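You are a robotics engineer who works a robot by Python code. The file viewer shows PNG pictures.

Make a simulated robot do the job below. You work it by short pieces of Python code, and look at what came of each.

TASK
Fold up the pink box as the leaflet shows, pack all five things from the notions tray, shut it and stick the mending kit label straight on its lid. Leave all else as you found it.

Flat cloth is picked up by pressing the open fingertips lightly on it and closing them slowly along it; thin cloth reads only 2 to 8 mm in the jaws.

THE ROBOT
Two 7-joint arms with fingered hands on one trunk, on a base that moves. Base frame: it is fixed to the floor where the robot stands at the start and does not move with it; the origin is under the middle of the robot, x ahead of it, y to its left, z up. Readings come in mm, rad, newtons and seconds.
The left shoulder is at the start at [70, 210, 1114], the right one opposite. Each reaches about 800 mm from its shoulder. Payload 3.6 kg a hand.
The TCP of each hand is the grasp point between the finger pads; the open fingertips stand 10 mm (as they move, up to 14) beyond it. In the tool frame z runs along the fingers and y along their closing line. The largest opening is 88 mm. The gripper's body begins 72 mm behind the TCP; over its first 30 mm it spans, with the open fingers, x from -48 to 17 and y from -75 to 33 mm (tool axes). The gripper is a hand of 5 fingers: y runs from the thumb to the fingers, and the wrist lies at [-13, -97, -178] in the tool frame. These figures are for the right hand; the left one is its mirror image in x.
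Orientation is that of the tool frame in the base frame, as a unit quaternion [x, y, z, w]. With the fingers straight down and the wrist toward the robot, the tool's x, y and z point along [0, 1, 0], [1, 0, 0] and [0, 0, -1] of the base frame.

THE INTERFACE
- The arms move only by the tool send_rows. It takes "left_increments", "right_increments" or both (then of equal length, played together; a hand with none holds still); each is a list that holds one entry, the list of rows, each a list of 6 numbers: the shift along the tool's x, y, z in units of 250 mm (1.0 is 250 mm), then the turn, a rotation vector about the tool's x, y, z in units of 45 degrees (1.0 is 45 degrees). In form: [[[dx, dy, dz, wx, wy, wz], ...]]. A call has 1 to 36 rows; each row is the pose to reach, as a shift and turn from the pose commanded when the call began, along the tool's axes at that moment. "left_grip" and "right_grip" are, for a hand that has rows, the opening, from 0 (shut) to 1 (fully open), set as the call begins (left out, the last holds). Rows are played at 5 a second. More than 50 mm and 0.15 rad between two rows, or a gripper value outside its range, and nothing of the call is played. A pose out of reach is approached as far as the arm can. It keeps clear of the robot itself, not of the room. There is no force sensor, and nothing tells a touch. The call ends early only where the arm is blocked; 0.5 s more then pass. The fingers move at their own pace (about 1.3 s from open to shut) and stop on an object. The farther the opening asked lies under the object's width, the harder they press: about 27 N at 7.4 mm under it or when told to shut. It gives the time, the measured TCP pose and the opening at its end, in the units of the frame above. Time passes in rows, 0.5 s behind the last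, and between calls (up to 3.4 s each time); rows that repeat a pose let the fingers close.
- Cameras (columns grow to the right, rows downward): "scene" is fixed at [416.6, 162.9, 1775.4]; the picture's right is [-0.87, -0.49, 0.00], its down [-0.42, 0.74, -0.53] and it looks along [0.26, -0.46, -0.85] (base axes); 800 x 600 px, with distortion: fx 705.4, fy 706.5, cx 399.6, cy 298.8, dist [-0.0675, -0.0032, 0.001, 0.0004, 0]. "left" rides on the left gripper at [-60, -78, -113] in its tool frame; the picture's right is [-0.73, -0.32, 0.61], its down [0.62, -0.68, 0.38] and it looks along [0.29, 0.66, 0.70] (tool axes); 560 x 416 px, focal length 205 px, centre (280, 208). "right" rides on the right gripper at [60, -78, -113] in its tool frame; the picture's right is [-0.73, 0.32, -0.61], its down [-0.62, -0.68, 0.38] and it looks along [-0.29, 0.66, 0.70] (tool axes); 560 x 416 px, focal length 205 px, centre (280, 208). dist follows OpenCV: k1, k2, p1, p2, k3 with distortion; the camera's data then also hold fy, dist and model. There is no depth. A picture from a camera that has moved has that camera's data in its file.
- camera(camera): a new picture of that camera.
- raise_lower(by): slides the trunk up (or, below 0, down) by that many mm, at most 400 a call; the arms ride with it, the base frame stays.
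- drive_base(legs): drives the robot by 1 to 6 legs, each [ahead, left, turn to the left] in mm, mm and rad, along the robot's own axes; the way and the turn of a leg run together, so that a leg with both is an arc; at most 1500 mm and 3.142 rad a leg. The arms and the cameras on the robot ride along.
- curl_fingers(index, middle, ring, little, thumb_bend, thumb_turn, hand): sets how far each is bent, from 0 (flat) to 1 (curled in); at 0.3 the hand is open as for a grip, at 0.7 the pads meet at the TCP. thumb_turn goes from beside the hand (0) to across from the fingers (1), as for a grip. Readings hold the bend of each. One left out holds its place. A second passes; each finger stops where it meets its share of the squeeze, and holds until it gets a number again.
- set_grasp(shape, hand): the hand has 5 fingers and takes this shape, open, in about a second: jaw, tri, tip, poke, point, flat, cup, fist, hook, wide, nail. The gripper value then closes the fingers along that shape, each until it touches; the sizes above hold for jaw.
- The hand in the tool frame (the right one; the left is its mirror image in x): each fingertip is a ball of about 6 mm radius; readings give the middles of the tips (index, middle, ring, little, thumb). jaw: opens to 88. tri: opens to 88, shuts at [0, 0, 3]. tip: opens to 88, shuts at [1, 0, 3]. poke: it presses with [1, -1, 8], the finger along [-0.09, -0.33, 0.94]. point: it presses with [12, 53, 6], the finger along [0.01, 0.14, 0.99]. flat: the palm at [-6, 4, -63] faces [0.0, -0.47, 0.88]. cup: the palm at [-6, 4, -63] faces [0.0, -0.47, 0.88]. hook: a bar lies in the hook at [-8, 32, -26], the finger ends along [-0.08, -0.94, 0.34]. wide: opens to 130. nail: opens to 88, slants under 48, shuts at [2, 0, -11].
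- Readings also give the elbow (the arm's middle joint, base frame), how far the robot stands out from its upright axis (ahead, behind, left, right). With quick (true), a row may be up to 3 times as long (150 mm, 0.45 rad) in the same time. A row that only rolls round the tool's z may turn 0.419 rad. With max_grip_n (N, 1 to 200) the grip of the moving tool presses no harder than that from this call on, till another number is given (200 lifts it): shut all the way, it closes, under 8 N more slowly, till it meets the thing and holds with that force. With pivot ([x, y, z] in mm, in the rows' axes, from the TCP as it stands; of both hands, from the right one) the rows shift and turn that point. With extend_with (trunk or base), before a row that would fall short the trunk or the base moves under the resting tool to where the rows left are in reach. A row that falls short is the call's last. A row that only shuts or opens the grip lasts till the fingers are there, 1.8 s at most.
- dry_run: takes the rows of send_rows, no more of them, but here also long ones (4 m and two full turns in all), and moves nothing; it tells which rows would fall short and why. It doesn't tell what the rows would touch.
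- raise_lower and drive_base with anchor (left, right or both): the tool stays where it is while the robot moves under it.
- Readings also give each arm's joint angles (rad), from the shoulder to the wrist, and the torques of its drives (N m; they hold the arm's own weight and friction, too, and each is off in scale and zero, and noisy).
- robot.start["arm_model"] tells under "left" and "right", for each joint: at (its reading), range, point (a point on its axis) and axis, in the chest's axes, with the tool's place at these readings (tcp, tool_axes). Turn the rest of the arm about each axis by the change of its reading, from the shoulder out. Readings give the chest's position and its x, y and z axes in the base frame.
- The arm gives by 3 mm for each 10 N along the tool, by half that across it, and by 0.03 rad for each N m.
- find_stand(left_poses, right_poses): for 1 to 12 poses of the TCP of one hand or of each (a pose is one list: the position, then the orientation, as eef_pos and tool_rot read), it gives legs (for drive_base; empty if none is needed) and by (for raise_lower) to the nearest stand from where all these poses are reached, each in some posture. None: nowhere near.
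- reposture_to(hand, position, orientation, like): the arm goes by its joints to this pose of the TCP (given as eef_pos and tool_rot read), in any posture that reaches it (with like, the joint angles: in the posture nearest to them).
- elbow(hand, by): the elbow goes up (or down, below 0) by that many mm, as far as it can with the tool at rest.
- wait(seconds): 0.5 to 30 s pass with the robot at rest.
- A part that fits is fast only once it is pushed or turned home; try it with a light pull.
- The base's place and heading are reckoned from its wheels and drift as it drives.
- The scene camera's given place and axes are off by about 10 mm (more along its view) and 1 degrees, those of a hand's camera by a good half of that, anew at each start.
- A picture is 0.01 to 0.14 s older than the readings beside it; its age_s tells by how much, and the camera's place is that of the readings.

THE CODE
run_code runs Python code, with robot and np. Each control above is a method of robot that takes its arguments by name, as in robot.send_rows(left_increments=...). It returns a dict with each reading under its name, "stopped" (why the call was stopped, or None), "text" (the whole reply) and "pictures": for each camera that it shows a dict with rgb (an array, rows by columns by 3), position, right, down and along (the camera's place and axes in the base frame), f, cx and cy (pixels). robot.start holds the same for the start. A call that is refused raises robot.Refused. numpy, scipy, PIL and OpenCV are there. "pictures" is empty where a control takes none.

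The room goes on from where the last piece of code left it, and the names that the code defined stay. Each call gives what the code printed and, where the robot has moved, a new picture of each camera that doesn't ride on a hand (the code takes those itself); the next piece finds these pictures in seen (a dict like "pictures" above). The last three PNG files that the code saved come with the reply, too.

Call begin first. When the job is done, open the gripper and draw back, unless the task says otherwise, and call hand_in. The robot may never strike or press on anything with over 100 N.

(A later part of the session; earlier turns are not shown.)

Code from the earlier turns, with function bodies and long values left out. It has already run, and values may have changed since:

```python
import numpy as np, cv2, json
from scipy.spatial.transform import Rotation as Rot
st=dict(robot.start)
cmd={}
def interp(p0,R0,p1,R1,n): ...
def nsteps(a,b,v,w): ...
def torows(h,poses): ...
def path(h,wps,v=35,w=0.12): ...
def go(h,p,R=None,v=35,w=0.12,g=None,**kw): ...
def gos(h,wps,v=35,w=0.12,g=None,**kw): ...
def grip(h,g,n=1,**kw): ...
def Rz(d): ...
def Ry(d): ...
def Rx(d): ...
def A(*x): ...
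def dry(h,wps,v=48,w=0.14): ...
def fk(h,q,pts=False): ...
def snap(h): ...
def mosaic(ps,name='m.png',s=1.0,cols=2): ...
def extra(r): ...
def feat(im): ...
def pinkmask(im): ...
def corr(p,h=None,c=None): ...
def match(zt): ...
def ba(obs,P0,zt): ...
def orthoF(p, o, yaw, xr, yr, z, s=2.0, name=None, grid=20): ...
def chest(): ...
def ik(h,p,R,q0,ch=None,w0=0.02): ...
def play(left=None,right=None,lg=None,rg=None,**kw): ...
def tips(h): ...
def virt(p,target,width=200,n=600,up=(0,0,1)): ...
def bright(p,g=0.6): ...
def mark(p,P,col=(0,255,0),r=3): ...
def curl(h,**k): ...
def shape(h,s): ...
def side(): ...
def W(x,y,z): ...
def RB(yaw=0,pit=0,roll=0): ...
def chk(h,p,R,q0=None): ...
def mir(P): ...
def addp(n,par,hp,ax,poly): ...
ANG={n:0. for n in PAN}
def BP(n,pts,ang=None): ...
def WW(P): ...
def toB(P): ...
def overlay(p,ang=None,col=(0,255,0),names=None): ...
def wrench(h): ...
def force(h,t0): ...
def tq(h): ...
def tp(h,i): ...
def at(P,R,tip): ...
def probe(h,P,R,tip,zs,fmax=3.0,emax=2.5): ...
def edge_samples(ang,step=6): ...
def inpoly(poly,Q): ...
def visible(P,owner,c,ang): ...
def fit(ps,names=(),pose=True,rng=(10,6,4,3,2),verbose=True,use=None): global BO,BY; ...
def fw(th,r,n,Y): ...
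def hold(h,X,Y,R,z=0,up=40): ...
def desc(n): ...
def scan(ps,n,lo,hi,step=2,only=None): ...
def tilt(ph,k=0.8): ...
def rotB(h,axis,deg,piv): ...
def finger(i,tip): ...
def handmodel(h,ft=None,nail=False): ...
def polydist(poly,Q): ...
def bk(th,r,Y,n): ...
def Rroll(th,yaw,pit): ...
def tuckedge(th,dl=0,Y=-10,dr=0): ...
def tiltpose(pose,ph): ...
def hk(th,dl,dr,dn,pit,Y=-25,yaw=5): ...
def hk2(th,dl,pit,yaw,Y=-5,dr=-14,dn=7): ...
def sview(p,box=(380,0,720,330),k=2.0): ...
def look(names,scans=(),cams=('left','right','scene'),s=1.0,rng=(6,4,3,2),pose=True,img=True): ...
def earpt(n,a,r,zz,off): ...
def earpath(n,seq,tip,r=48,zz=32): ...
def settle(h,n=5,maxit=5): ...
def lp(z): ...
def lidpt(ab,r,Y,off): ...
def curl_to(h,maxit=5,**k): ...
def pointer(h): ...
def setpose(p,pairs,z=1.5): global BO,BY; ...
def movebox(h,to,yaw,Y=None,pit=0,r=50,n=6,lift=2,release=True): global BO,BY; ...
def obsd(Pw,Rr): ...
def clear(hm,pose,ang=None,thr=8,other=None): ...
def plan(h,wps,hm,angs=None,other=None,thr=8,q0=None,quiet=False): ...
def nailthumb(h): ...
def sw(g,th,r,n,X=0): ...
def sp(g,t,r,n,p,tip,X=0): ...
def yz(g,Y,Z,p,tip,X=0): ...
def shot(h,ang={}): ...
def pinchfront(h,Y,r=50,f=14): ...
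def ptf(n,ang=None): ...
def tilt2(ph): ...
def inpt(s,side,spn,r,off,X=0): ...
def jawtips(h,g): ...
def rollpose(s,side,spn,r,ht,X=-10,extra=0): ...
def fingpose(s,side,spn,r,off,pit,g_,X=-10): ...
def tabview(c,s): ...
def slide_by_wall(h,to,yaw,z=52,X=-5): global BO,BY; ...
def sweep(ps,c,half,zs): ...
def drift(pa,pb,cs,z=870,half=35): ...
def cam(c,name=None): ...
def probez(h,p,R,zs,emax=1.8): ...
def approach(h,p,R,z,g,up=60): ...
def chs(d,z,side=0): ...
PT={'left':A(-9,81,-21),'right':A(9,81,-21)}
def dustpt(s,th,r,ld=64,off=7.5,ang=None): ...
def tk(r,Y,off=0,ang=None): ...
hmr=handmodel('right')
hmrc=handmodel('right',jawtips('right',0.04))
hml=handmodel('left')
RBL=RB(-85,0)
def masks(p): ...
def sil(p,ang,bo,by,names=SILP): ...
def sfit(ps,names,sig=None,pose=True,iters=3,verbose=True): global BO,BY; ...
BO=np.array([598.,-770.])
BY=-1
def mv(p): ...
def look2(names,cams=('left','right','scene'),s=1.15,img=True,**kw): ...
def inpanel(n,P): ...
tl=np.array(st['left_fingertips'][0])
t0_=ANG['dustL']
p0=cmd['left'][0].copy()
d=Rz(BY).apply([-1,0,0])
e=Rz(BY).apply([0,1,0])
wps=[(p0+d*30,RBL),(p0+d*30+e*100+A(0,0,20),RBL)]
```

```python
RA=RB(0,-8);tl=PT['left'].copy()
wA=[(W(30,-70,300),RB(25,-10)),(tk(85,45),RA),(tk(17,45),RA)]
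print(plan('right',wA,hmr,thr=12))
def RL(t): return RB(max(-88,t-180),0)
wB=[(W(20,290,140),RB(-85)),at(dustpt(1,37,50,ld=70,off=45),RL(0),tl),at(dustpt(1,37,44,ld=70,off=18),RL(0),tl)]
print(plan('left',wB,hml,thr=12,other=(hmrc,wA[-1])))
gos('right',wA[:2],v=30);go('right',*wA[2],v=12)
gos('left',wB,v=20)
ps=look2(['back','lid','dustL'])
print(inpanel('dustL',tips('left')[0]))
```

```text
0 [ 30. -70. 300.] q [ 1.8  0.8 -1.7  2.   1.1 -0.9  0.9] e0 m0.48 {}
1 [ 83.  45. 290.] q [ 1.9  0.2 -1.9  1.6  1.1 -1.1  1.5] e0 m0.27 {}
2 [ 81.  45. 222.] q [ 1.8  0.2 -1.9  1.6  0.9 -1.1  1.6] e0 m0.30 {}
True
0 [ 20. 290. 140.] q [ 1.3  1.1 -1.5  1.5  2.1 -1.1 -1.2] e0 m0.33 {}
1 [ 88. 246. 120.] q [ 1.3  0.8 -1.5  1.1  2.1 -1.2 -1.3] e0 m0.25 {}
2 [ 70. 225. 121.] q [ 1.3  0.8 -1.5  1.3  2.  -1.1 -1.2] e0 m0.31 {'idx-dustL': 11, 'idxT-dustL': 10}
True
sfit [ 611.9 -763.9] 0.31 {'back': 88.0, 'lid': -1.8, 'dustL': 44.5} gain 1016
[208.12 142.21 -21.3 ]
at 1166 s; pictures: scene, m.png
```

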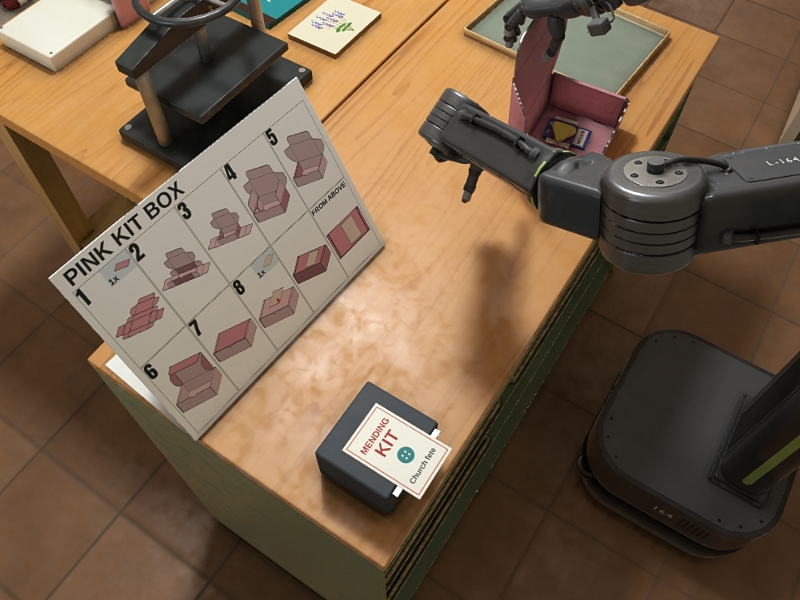

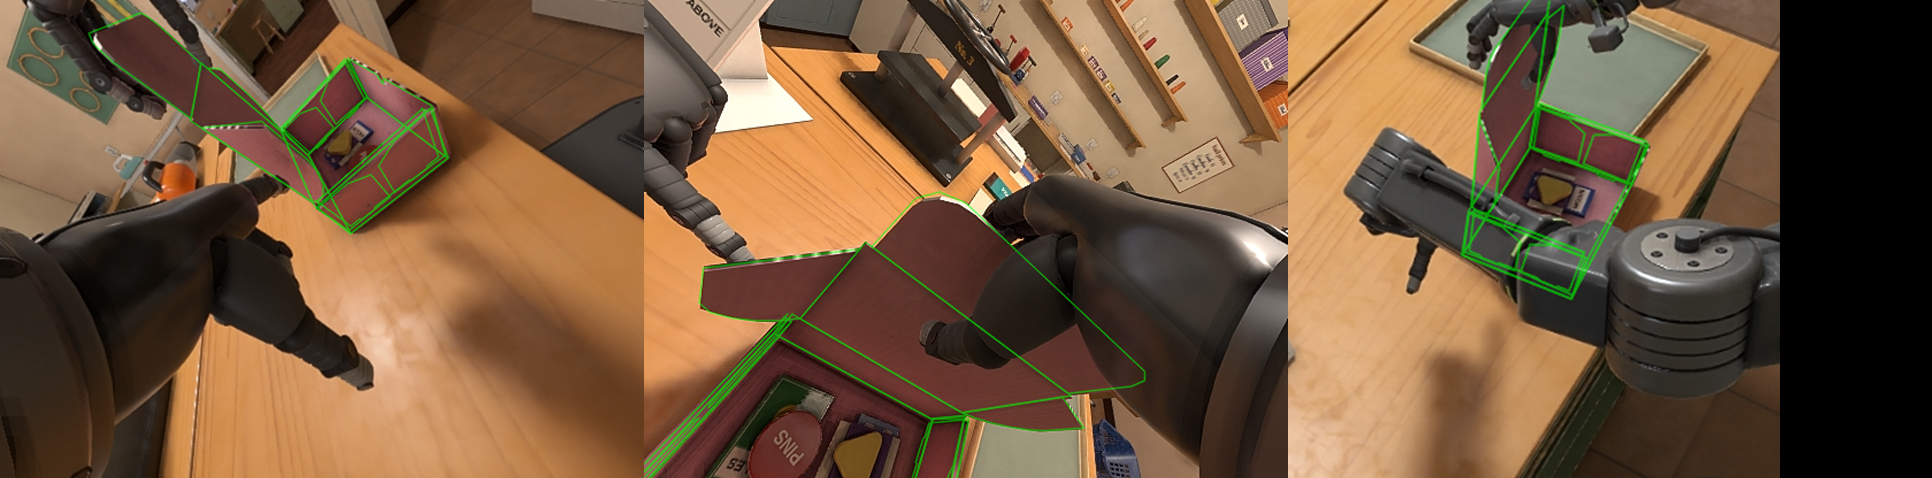

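```python
grip('right',0,5,max_grip_n=27)
P0=(BO.copy(),BY,dict(ANG))
def nominal(f,*a,**k):
    global BO,BY,ANG
    sv=(BO,BY,ANG);BO,BY,ANG=P0[0].copy(),P0[1],dict(P0[2])
    try: return f(*a,**k)
    finally: BO,BY,ANG=sv
def dL(t,r,off=7.5): return at(dustpt(1,t,r,ld=70,off=off),RL(t),tl)
gos('left',[dL(45,44),dL(60,44),dL(75,43),dL(90,42),dL(100,41)],v=7)
ANG['dustL']=85
ps=look2(['back','lid','tuck','dustL'],sig={'dustL':25})
print(inpanel('dustL',tips('left')[0]),st['right_fingertips'],st['left_fingertips'][0])
```

```text
sfit [ 604.  -749.6] -9.53 {'back': 88.1, 'lid': -1.4, 'tuck': 1.1, 'dustL': 113.9} gain 19786
[203.12 138.56 -18.84] [[4.6, 3.3, 2.4], [-5.9, 1.6, 2.5], [-22.1, 0.0, 0.2], [-35.9, 1.3, -10.6], [0.5, -6.5, 1.9]] [-3.1, 75.5, -16.4]
at 1172 s; pictures: scene, m.png
```

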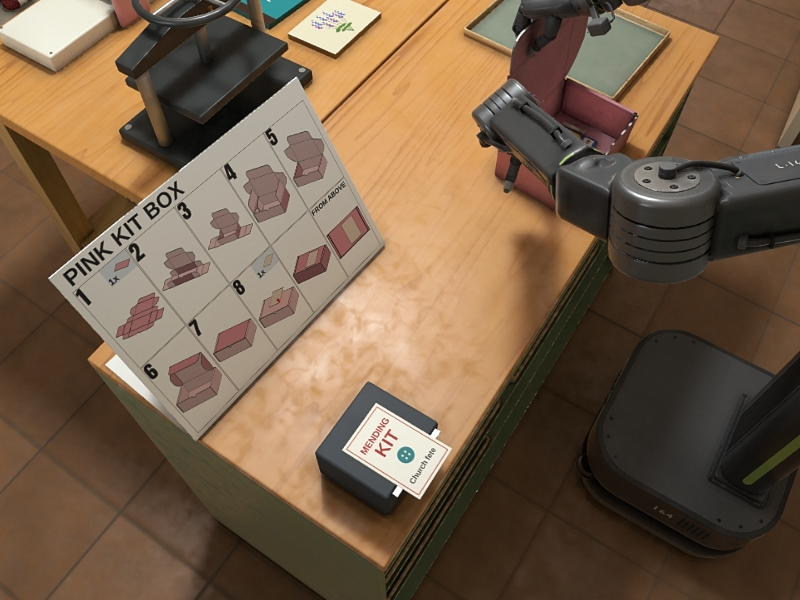

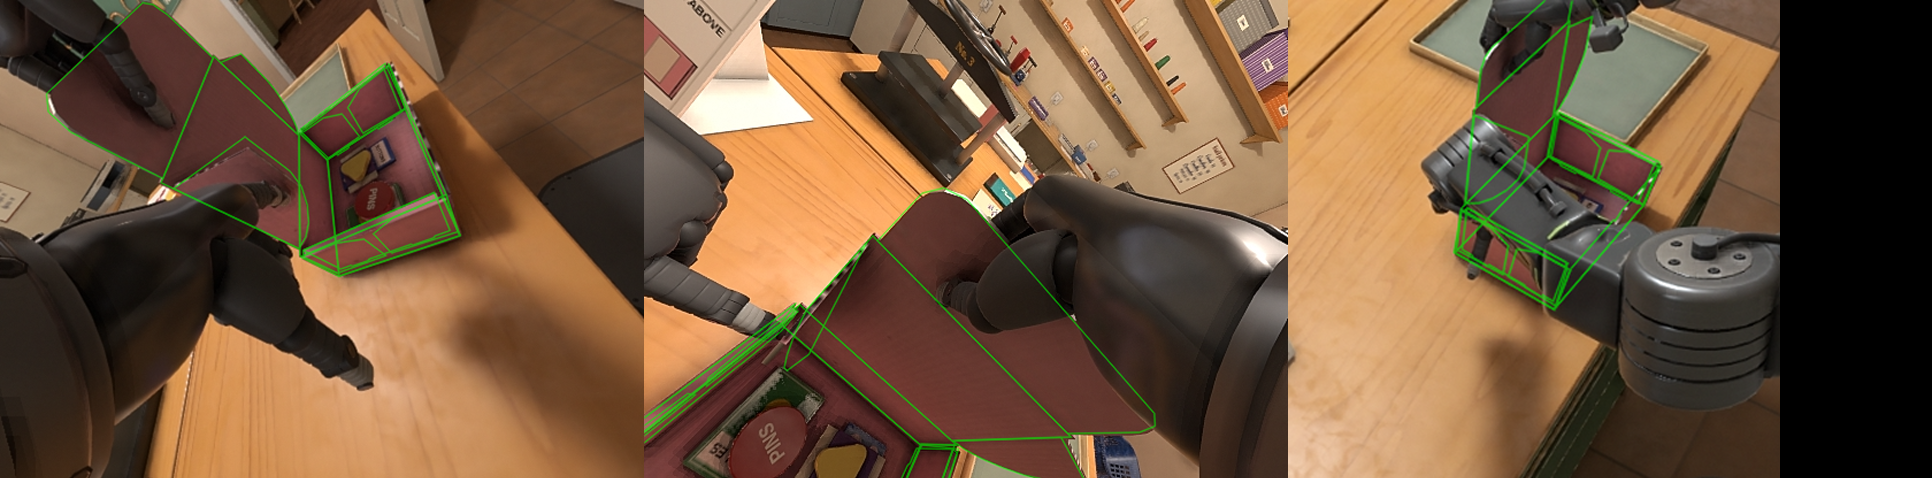

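```python
def flapang(n,P,off=7.5):
    s=1 if n=='dustL' else -1
    a=dict(ANG);a[n]=0;R,t=ptf(n,a);q=(toB(P)-t-A(0,0,1.5))@R
    u=s*q[1]-97.5;w=q[2];rr=np.hypot(u,w)
    return np.degrees(np.arctan2(w,u)+np.arcsin(off/rr)),np.sqrt(rr**2-off**2),q[0]-139.5
print(flapang('dustL',tips('left')[0]))
tlm=np.array(st['left_fingertips'][0])
gos('left',[at(dustpt(1,t,42,ld=68),RB(-62),tlm) for t in (108,119)],v=5,w=0.06)
ps=look2(['back','lid','tuck'],img=False)
ANG['dustL']=flapang('dustL',tips('left')[0])[0]
print(flapang('dustL',tips('left')[0]),st['left_fingertips'][0])
mosaic([overlay(ps[0]),overlay(ps[1])],s=1.6,cols=2)
```

```text
(np.float64(98.86080740181546), np.float64(44.55069452267157), np.float64(63.61832013511787))
sfit [ 606.5 -748.8] -10.16 {'back': 88.2, 'lid': -1.1, 'tuck': 2.6} gain 1191
(np.float64(122.58946385561832), np.float64(57.294268442429484), np.float64(73.07587362110192)) [-15.3, 81.8, -22.7]
at 1173 s; pictures: scene, m.png
```

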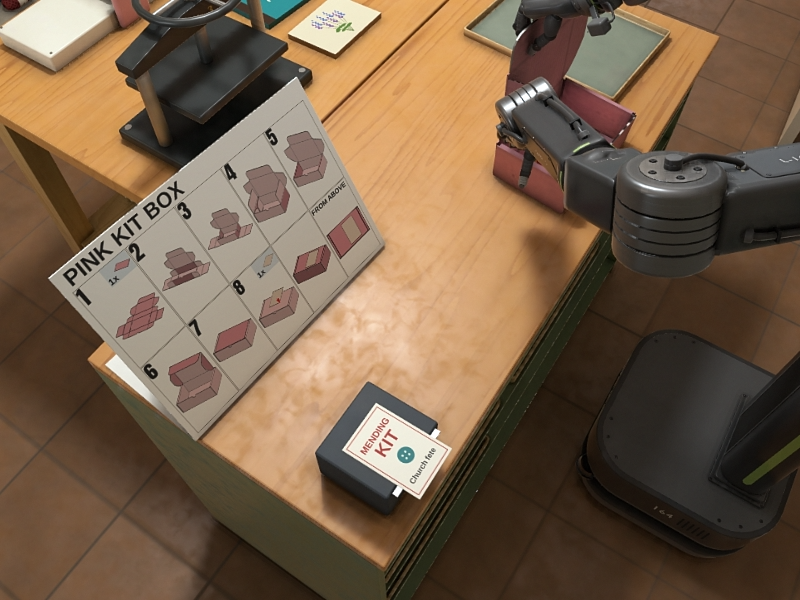

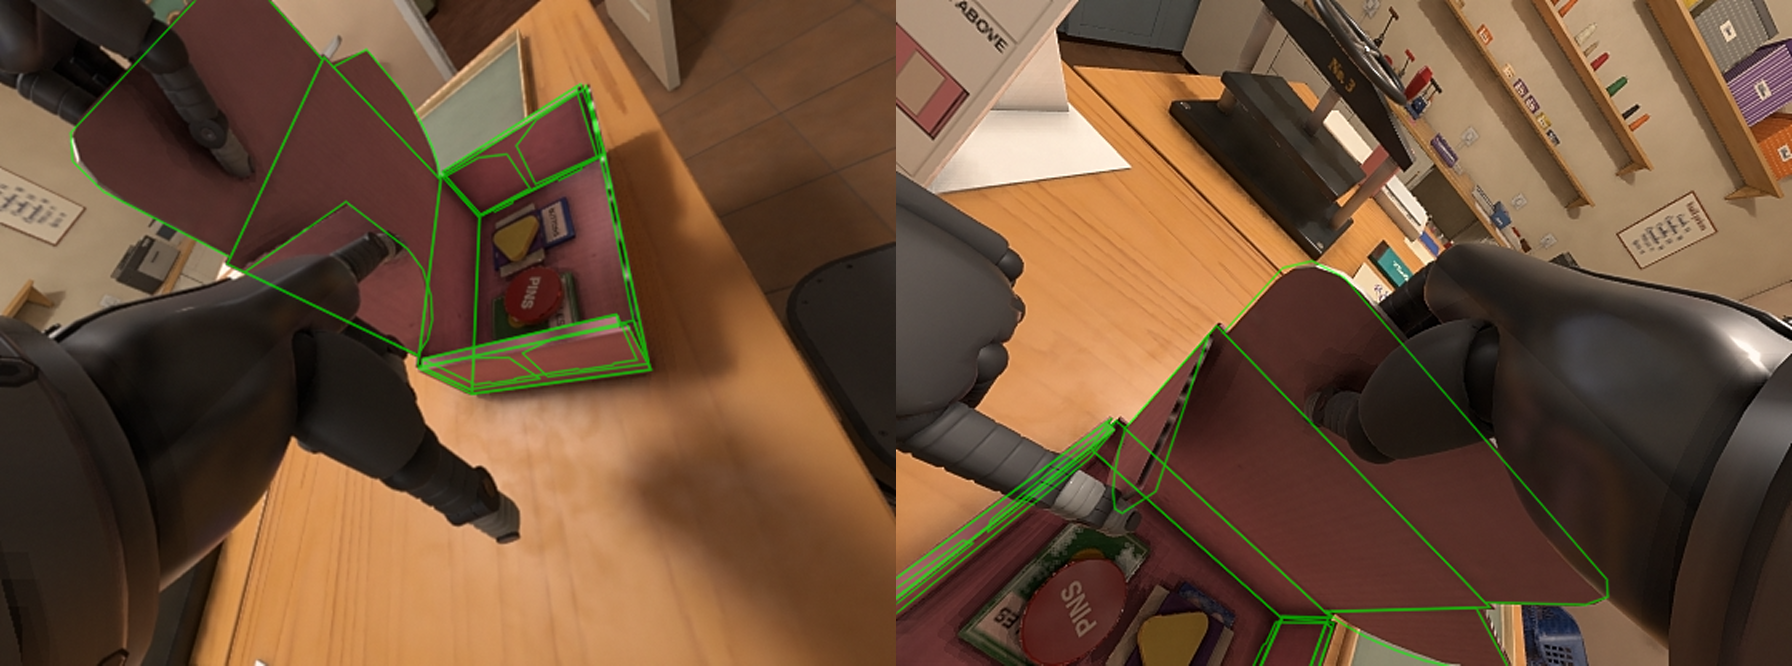

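```python
p0=cmd['left'][0].copy();d=Rz(BY).apply([-1,0,0]);e=Rz(BY).apply([0,1,0])
gos('left',[(p0+d*30+e*5,None),(p0+d*50+e*70+A(0,0,10),None)],v=8)
ANG['dustL']=88
ps=look2(['back','lid','tuck'],img=False)
scan(ps[:2],'dustL',60,120)
fit(ps[:2],['dustL'],rng=(3,2,2),pose=False)
mosaic([overlay(ps[0]),overlay(ps[1])],s=1.6,cols=2)
```

```text
sfit [ 610.  -745.1] -11.21 {'back': 88.3, 'lid': 1.3, 'tuck': -0.5} gain 2336
scan dustL 80.0 score 4.5 median 1.8
fit BO [ 609.98 -745.11] BY -11.21 {'dustL': 81.5} n [124, 30] med 0.50
at 1177 s; pictures: scene, m.png
```

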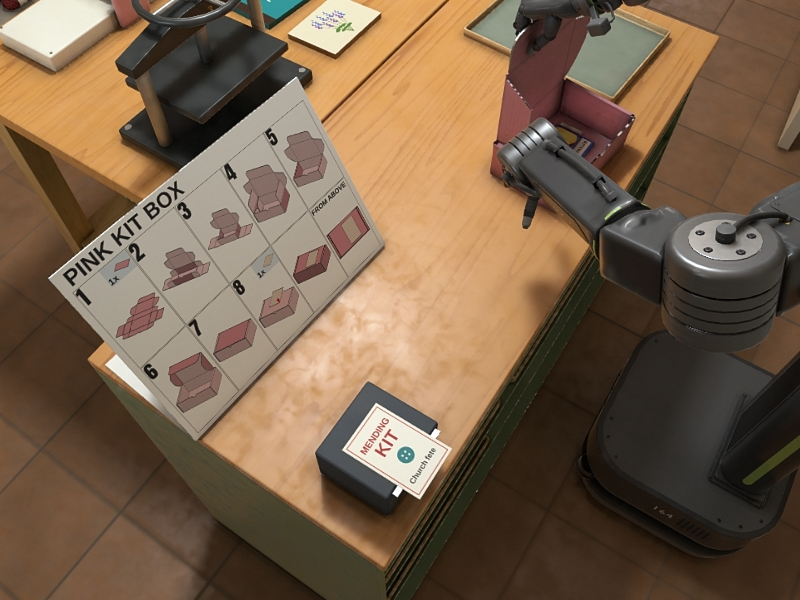

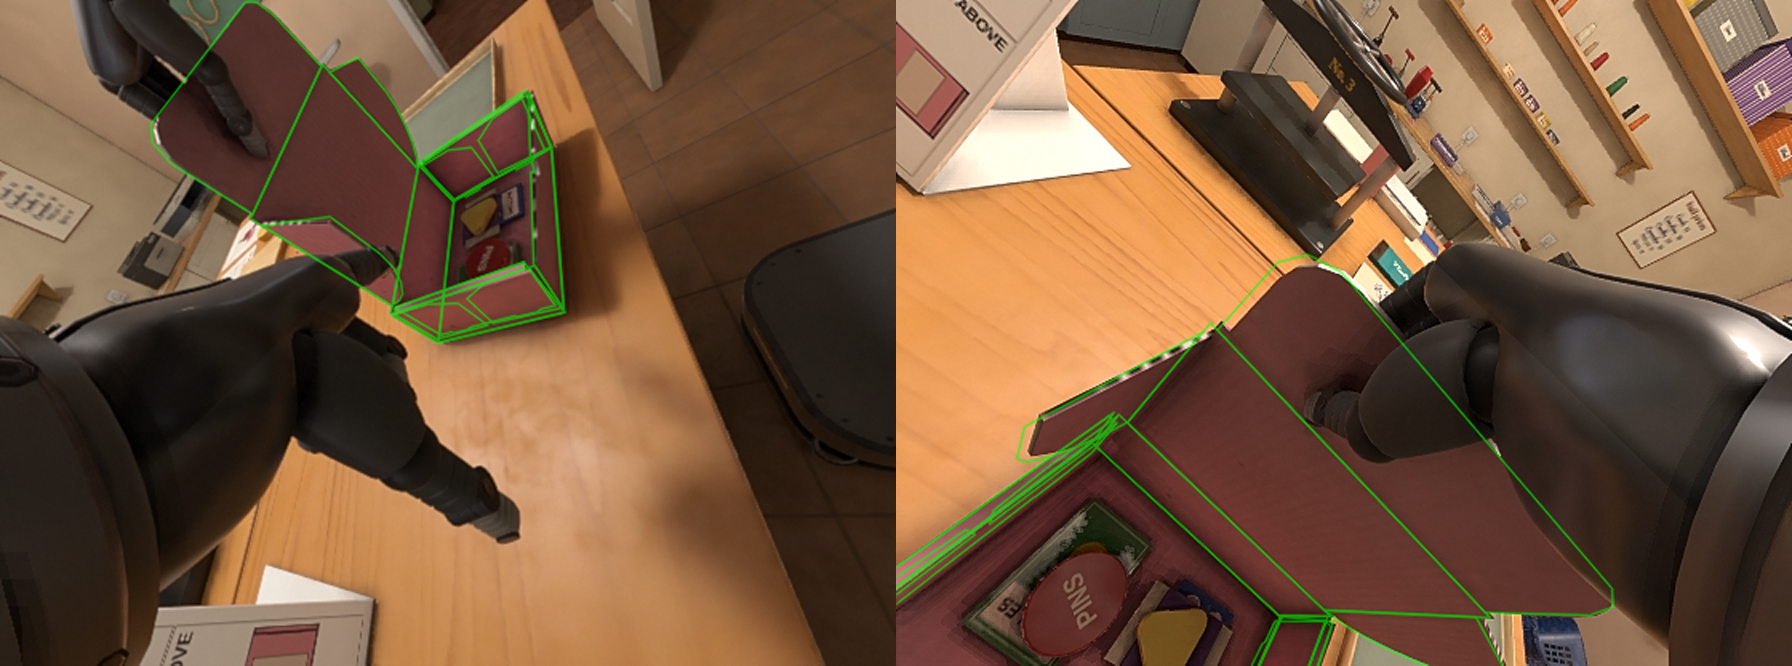

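```python
tld=A(-15,82,-22)
Rq=RB(-50)
wB=[at(dustpt(1,80,46,ld=68,off=30),Rq,tld)]+[at(dustpt(1,t,42,ld=68),Rq,tld) for t in (85,100,113,125)]
print(plan('left',wB,hml,angs=[{'dustL':t} for t in (81,85,100,113,125)],thr=8,other=(hmrc,cmd['right'])))
gos('left',wB,v=7)
ps=look2(['back','lid','tuck'],img=False)
ANG['dustL']=flapang('dustL',tips('left')[0])[0]
print(flapang('dustL',tips('left')[0]),st['left_fingertips'][0])
mosaic([overlay(ps[0]),overlay(ps[1])],s=1.6,cols=2)
```

```text
0 [ -9. 207. 118.] q [ 1.3  1.1 -1.6  1.7  1.7 -0.7 -0.5] e0 m0.69 {}
1 [-11. 181. 118.] q [ 1.2  1.  -1.5  1.7  1.6 -0.8 -0.4] e0 m0.66 {'idx-dustL': 7, 'idxT-dustL': 5}
2 [-12. 170. 118.] q [ 1.2  1.  -1.5  1.8  1.5 -0.8 -0.3] e0 m0.65 {'idx-dustL': 7, 'idxT-dustL': 4}
3 [-11. 160. 118.] q [ 1.2  1.  -1.5  1.8  1.5 -0.8 -0.3] e0 m0.64 {'idx-dustL': 6, 'idxT-dustL': 3}
4 [ -8. 152. 118.] q [ 1.2  1.  -1.4  1.8  1.5 -0.8 -0.3] e0 m0.63 {'idx-dustL': 5, 'idxT-dustL': 2}
True
sfit [ 608.9 -751.4] -8.97 {'back': 88.9, 'lid': -1.2, 'tuck': 2.7} gain 4685
(np.float64(110.61315918552009), np.float64(35.738879753594226), np.float64(58.272516225389495)) [-9.1, 77.8, -15.6]
at 1181 s; pictures: scene, m.png
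```

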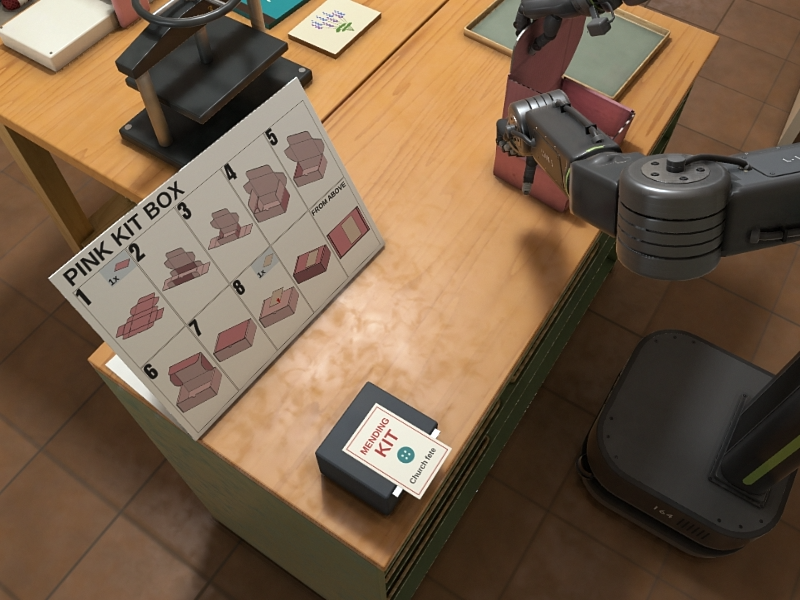

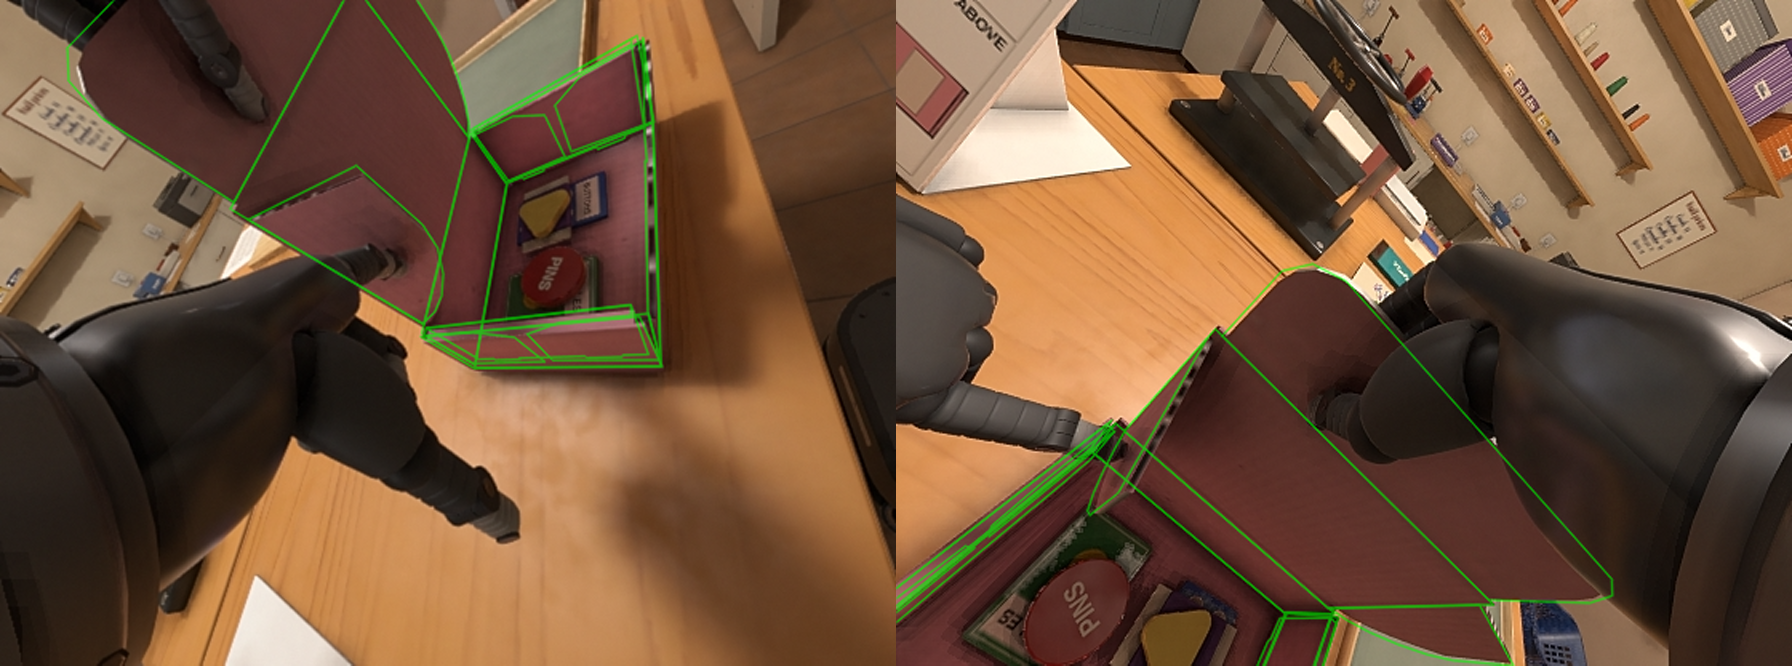

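```python
for k in range(4):
    th=ANG['dustL'];n_=dustpt(1,th+5,40,off=0)-dustpt(1,th+5,40,off=1)
    go('left',cmd['left'][0]+n_*5,v=5)
    ps=look2(['lid','tuck'],img=False,iters=2)
    fa=flapang('dustL',tips('left')[0]);ANG['dustL']=fa[0];print(fa)
    if fa[0]>121.5 or fa[1]>52: break
pk_=ps[1]
tlm=np.array(st['left_fingertips'][0])
gos('left',[at(dustpt(1,t,40,ld=64,off=o),Rq,PT['left']) for t,o in ((110,7.5),(95,9),(85,30))],v=8)
ANG['dustL']=88
ps=look2(['back','lid','tuck'],img=False)
scan(ps[:2],'dustL',60,120)
fit(ps[:2],['dustL'],rng=(3,2,2),pose=False)
mosaic([pk_,overlay(ps[1])],s=1.6,cols=2)
```

```text
sfit [ 611.2 -751.7] -9.31 {'lid': -0.6, 'tuck': 3.5} gain 842
(np.float64(123.00778702799678), np.float64(37.551342830702595), np.float64(67.32877825703028))
sfit [ 611.8 -752.2] -8.97 {'back': 89.1, 'lid': -0.7, 'tuck': 5.4} gain 301
scan dustL 86.0 score 3.4 median 1.8
fit BO [ 611.82 -752.17] BY -8.97 {'dustL': 86.6} n [151, 24] med 1.00
at 1185 s; pictures: scene, m.png
```

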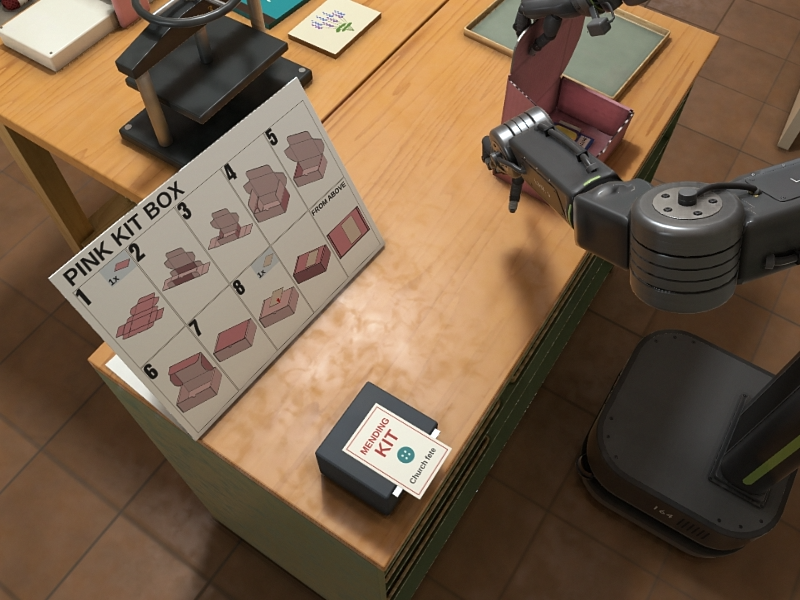

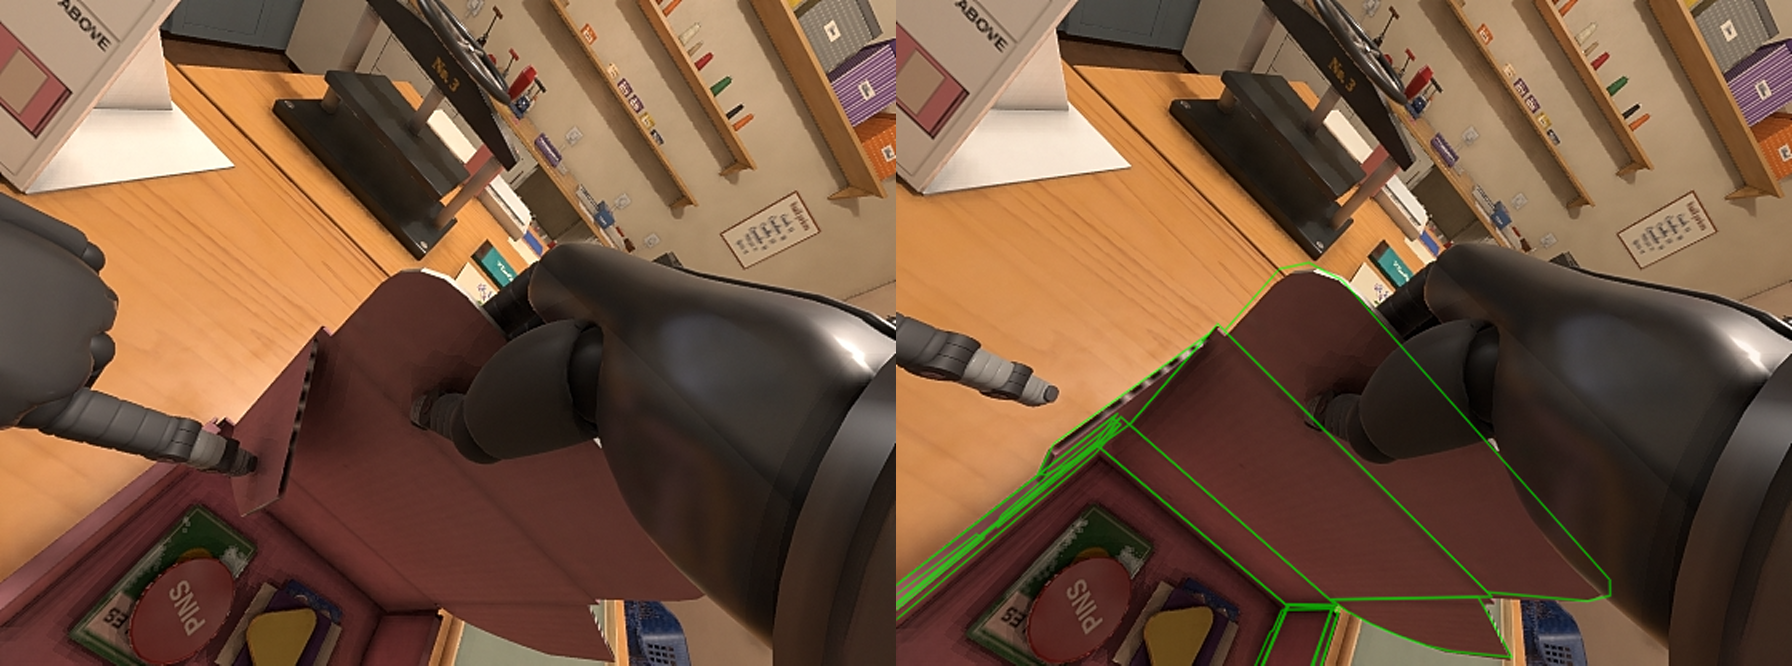

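```python
grip('right',0.45,4,max_grip_n=200)
go('right',cmd['right'][0]+A(0,0,75),v=15)
play(right=path('right',[(W(20,-160,300),RB(45,-10)),(W(10,-260,200),RB(75,-5))],30,0.1),left=path('left',[(W(-30,230,200),RB(-50,-5)),(W(0,150,280),RB(-35,-10))],30,0.1))
shape('left','jaw');grip('left',0.5,5,max_grip_n=200)
fr=pointer('right');print(st['left_fingertips'])
ps=look2(['back','lid','tuck','dustL'],sig={'dustL':4})
hml=handmodel('left');hmlc=handmodel('left',jawtips('left',0.04));hmr=handmodel('right')
RA=RB(0,-8);tr=np.array(st['right_fingertips'][0])
wA=[(W(40,70,305),RB(-15,-10)),(tk(85,-45),RA),(tk(17,-45),RA)]
print(plan('left',wA,hml,thr=12))
ths=[0,30,60,90,105,122]
def RR(t): return RB(float(np.interp(t,[0,60,90,122],[88,85,65,50])))
wB=[at(dustpt(-1,0,90,off=22),RR(0),tr),at(dustpt(-1,0,46,off=20),RR(0),tr)]+[at(dustpt(-1,t,44,ld=68),RR(t),tr) for t in ths]
print(plan('right',wB,hmr,angs=[{'dustR':t} for t in [0,0]+ths],other=(hmlc,wA[-1]),thr=10))
```

```text
right [[10.1, 82.8, -21.9], [-7.9, -10.2, -41.3], [-20.0, -11.9, -46.2], [-29.0, -11.2, -50.0], [0.9, -50.1, 0.5]] [0.0, 0.95, 0.95, 0.95, 0.34, 0.97]
[[-5.0, 29.1, 2.9], [9.0, 27.5, 3.1], [22.7, 27.5, 1.3], [36.0, 29.7, -9.6], [-0.3, -28.6, 1.4]]
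sfit [ 609.3 -749.4] -8.05 {'back': 88.5, 'lid': -1.8, 'tuck': 6.6, 'dustL': 87.5} gain 1313
0 [ 40.  70. 305.] q [ 1.9  0.8 -1.8  2.   1.  -1.   1.1] e0 m0.40 {}
1 [ 74. -45. 290.] q [ 1.9  0.2 -1.9  1.7  1.1 -1.1  1.5] e0 m0.26 {}
2 [ 78. -45. 222.] q [ 1.8  0.2 -2.   1.6  0.9 -1.1  1.6] e0 m0.29 {}
True
0 [ 104. -271.  112.] q [ 1.3  0.7 -1.5  1.   2.1 -1.2 -1.4] e0 m0.22 {}
1 [ 102. -227.  113.] q [ 1.3  0.7 -1.5  1.   2.1 -1.1 -1.3] e0 m0.27 {}
2 [  90. -225.  117.] q [ 1.3  0.7 -1.5  1.1  2.  -1.1 -1.3] e0 m0.29 {'idx-dustR': -2, 'idxT-dustR': -1}
3 [  64. -223.  119.] q [ 1.3  0.8 -1.5  1.3  2.  -1.1 -1.2] e0 m0.35 {'idx-dustR': 2, 'idxT-dustR': 0}
4 [  43. -209.  120.] q [ 1.2  0.9 -1.5  1.5  1.9 -1.  -1. ] e0 m0.41 {'idx-dustR': 4, 'idxT-dustR': 1}
5 [   5. -184.  120.] q [ 1.2  1.  -1.5  1.8  1.5 -0.8 -0.3] e0 m0.66 {'idx-dustR': 4, 'idxT-dustR': 0}
6 [  -5. -169.  120.] q [ 1.2  1.  -1.5  1.9  1.3 -0.8  0. ] e0 m0.60 {'idx-dustR': 5, 'idxT-dustR': 1}
7 [ -12. -150.  120.] q [ 1.2  1.  -1.5  2.   1.1 -0.8  0.3] e0 m0.52 {'idx-dustR': 5, 'idxT-dustR': 0}
True
at 1206 s; pictures: scene, m.png
```

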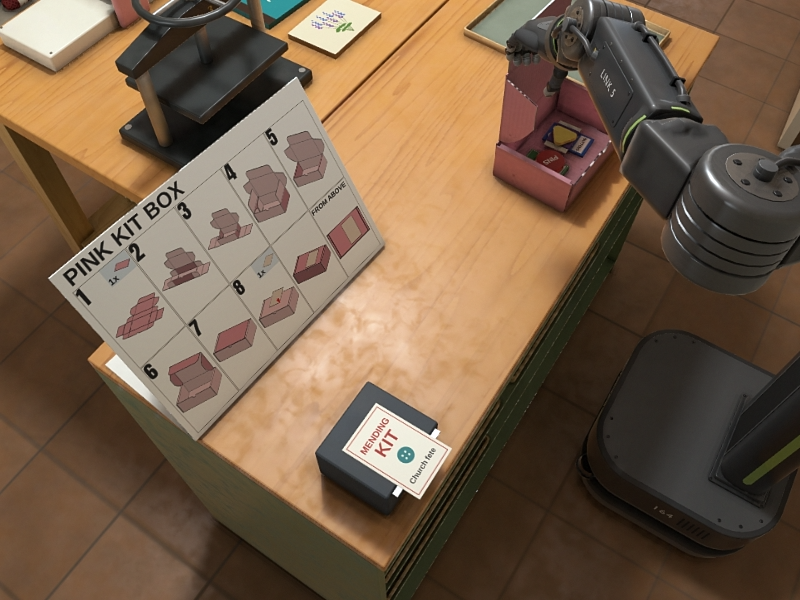

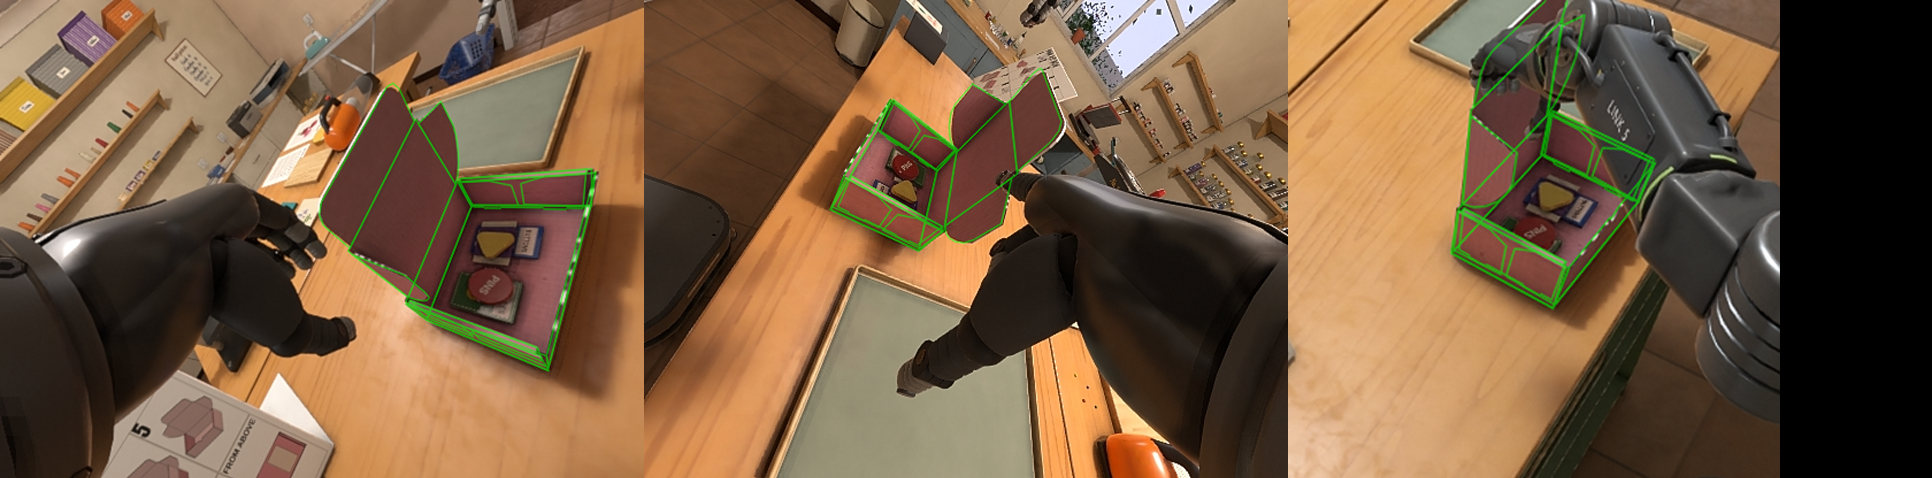

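```python
gos('left',wA[:2],v=30);go('left',*wA[2],v=12)
grip('left',0,7,max_grip_n=27)
ps=look2(['back','lid','tuck'],img=False)
wB=[(W(100,-300,140),RR(0)),at(dustpt(-1,0,90,off=24),RR(0),tr),at(dustpt(-1,0,46,off=22),RR(0),tr)]
if plan('right',wB,hmr,other=(hmlc,cmd['left']),thr=10):
    gos('right',wB,v=22)
ps=look2(['back','lid','tuck'])
print(flapang('dustR',tips('right')[0]))
```

```text
sfit [ 603.2 -760.7] -1.44 {'back': 88.9, 'lid': -0.3, 'tuck': 4.5} gain 12964
0 [ 100. -300.  140.] q [ 1.4  0.6 -1.7  0.5  2.3 -1.4 -1.7] e4 m0.00 {}
1 [ 103. -271.  113.] q [ 1.3  0.5 -1.6  0.6  2.2 -1.4 -1.7] e0 m0.04 {}
2 [ 101. -227.  113.] q [ 1.3  0.5 -1.5  0.8  2.2 -1.3 -1.5] e0 m0.14 {}
sfit [ 603.2 -760.7] -1.44 {'back': 88.9, 'lid': -0.3, 'tuck': 4.5} gain 0
(np.float64(45.71670546241041), np.float64(102.5154707775306), np.float64(156.47044108538955))
at 1214 s; pictures: scene, m.png
```

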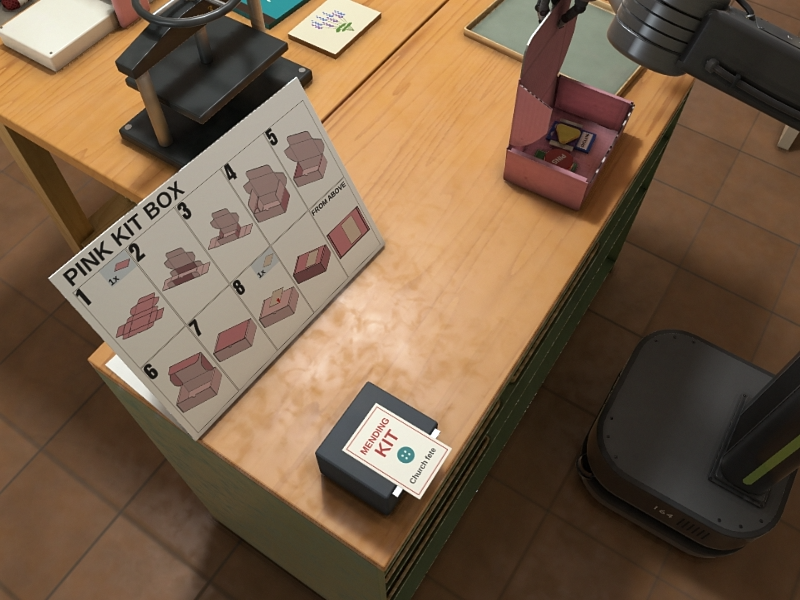

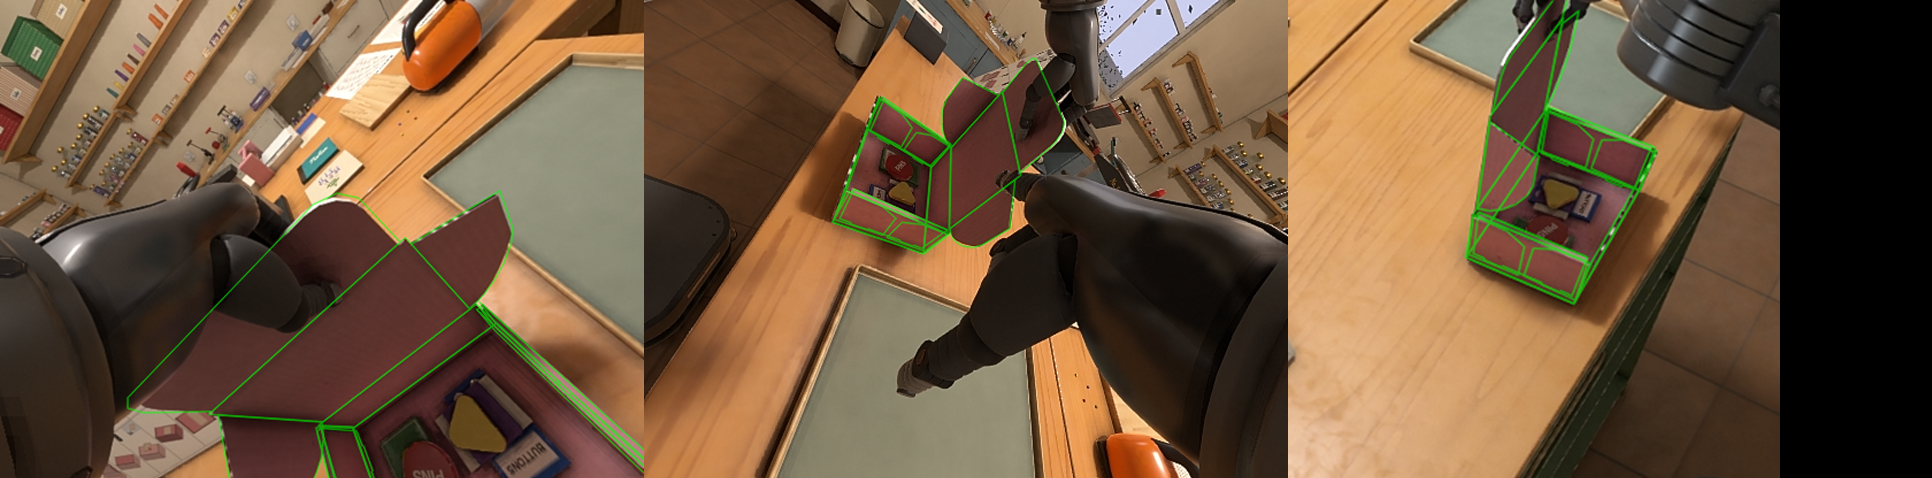

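```python
def RR(t): return RB(float(np.interp(t,[0,60,90,122],[80,80,62,50])))
wB=[(W(60,-290,140),RR(0)),at(dustpt(-1,0,85,off=24),RR(0),tr),at(dustpt(-1,0,44,off=22),RR(0),tr)]
assert plan('right',wB,hmr,other=(hmlc,cmd['left']),thr=10)
gos('right',wB,v=22)
ps=look2(['lid'],img=False,iters=2)
print(flapang('dustR',tips('right')[0]))
P0=(BO.copy(),BY,dict(ANG))
gos('right',[at(dustpt(-1,t,r,ld=68),RR(t),tr) for t,r in [(0,44),(15,44),(30,44),(45,44),(60,43),(75,41),(90,39)]],v=7,w=0.06)
ANG['dustR']=75
ps=look2(['lid','tuck','dustR'],sig={'dustR':25})
print(flapang('dustR',tips('right')[0]),st['right_fingertips'][0])
```

```text
0 [  60. -290.  140.] q [ 1.4  0.9 -1.5  1.1  2.1 -1.2 -1.4] e0 m0.22 {}
1 [  92. -266.  113.] q [ 1.3  0.7 -1.5  0.9  2.1 -1.2 -1.4] e0 m0.21 {}
2 [  90. -225.  113.] q [ 1.3  0.7 -1.5  1.   2.1 -1.1 -1.3] e0 m0.27 {}
sfit [ 602.1 -760.7] -1.02 {'lid': -0.8} gain 212
(np.float64(-15.664037295080446), np.float64(50.38135661554215), np.float64(63.91984060945515))
sfit [ 589.4 -736.6] -12.90 {'lid': -10.9, 'tuck': 10.3, 'dustR': 43.4} gain 32877
(np.float64(43.49052956968208), np.float64(32.376305165510516), np.float64(58.35532840131532)) [13.2, 71.8, -12.3]
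at 1222 s; pictures: scene, m.png
```

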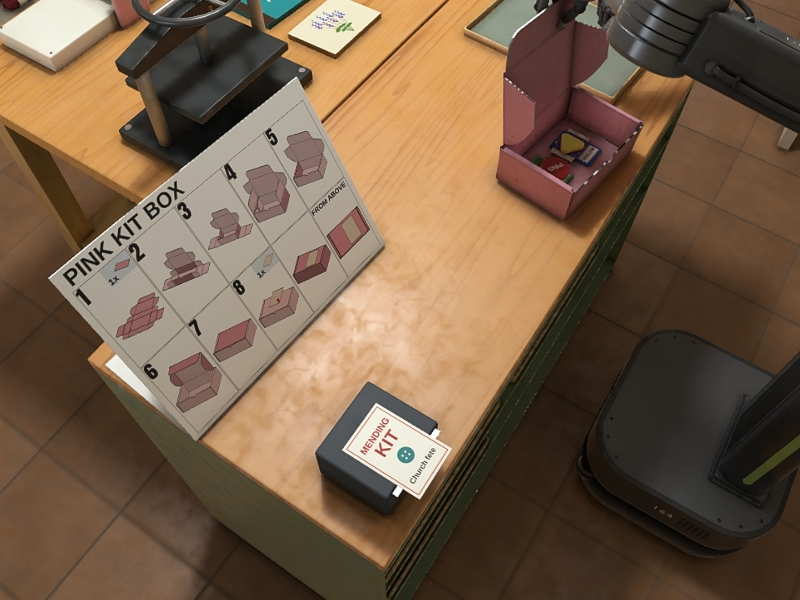

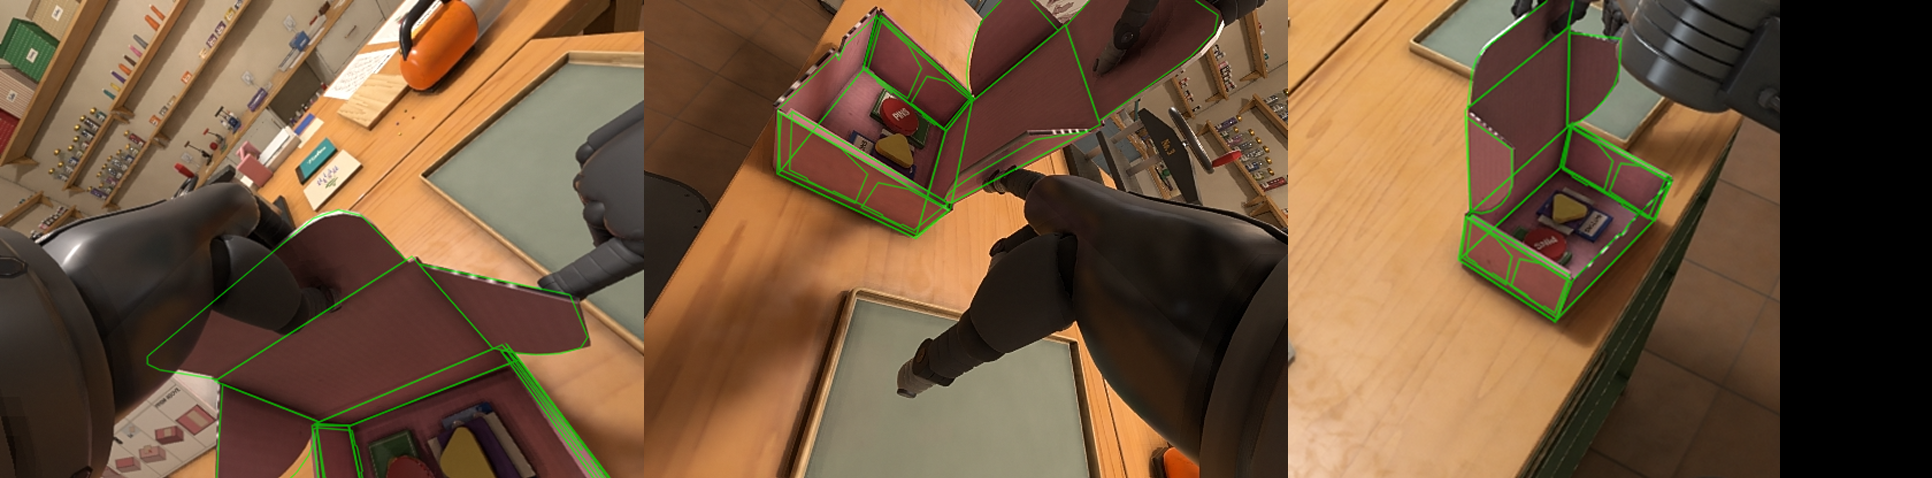

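```python
def stepfold(h,n,s,goal,rr=42,dth=10,maxit=8,Rf=None,mx=9):
    for k in range(maxit):
        fa=flapang(n,tips(h)[0])
        tgt=dustpt(s,min(fa[0]+dth,goal+3),rr,ld=66);d=tgt-tips(h)[0];d[2]*=0.3
        d*=min(1,mx/np.linalg.norm(d))
        Rn=Rf(fa[0]) if Rf else cmd[h][1];R0=cmd[h][1]
        dr=(Rn*R0.inv()).as_rotvec();Rn=Rot.from_rotvec(dr*min(1,0.12/(np.linalg.norm(dr)+1e-9)))*R0
        tt=np.array(st[h+'_fingertips'][0])
        go(h,cmd[h][0]+R0.apply(tt)+d-Rn.apply(tt),Rn,v=6,w=0.06)
        ps=look2(['lid','tuck']+([n] if fa[0]<65 else []),img=False,iters=2,verbose=False)
        fa=flapang(n,tips(h)[0]);fitv=ANG[n];ANG[n]=float(fa[0]);print(k,BO.round(0),round(BY,1),'lid %.0f'%ANG['lid'],'fit %.0f'%fitv,np.round(fa,1),st[h+'_fingertips'][0])
        if fa[0]>goal or fa[1]>54: break
    return ps
ps=stepfold('right','dustR',-1,100,Rf=RR,maxit=6)
mosaic([overlay(ps[0]),overlay(ps[1])],s=1.6,cols=2)
```

```text
0 [ 590. -741.] -11.4 lid -9 fit 60 [56.1 40.6 59.4] [13.1, 72.3, -13.2]
1 [ 599. -755.] -4.3 lid -4 fit 91 [97.7 55.4 74.9] [18.3, 85.9, -27.2]
at 1225 s; pictures: scene, m.png
```

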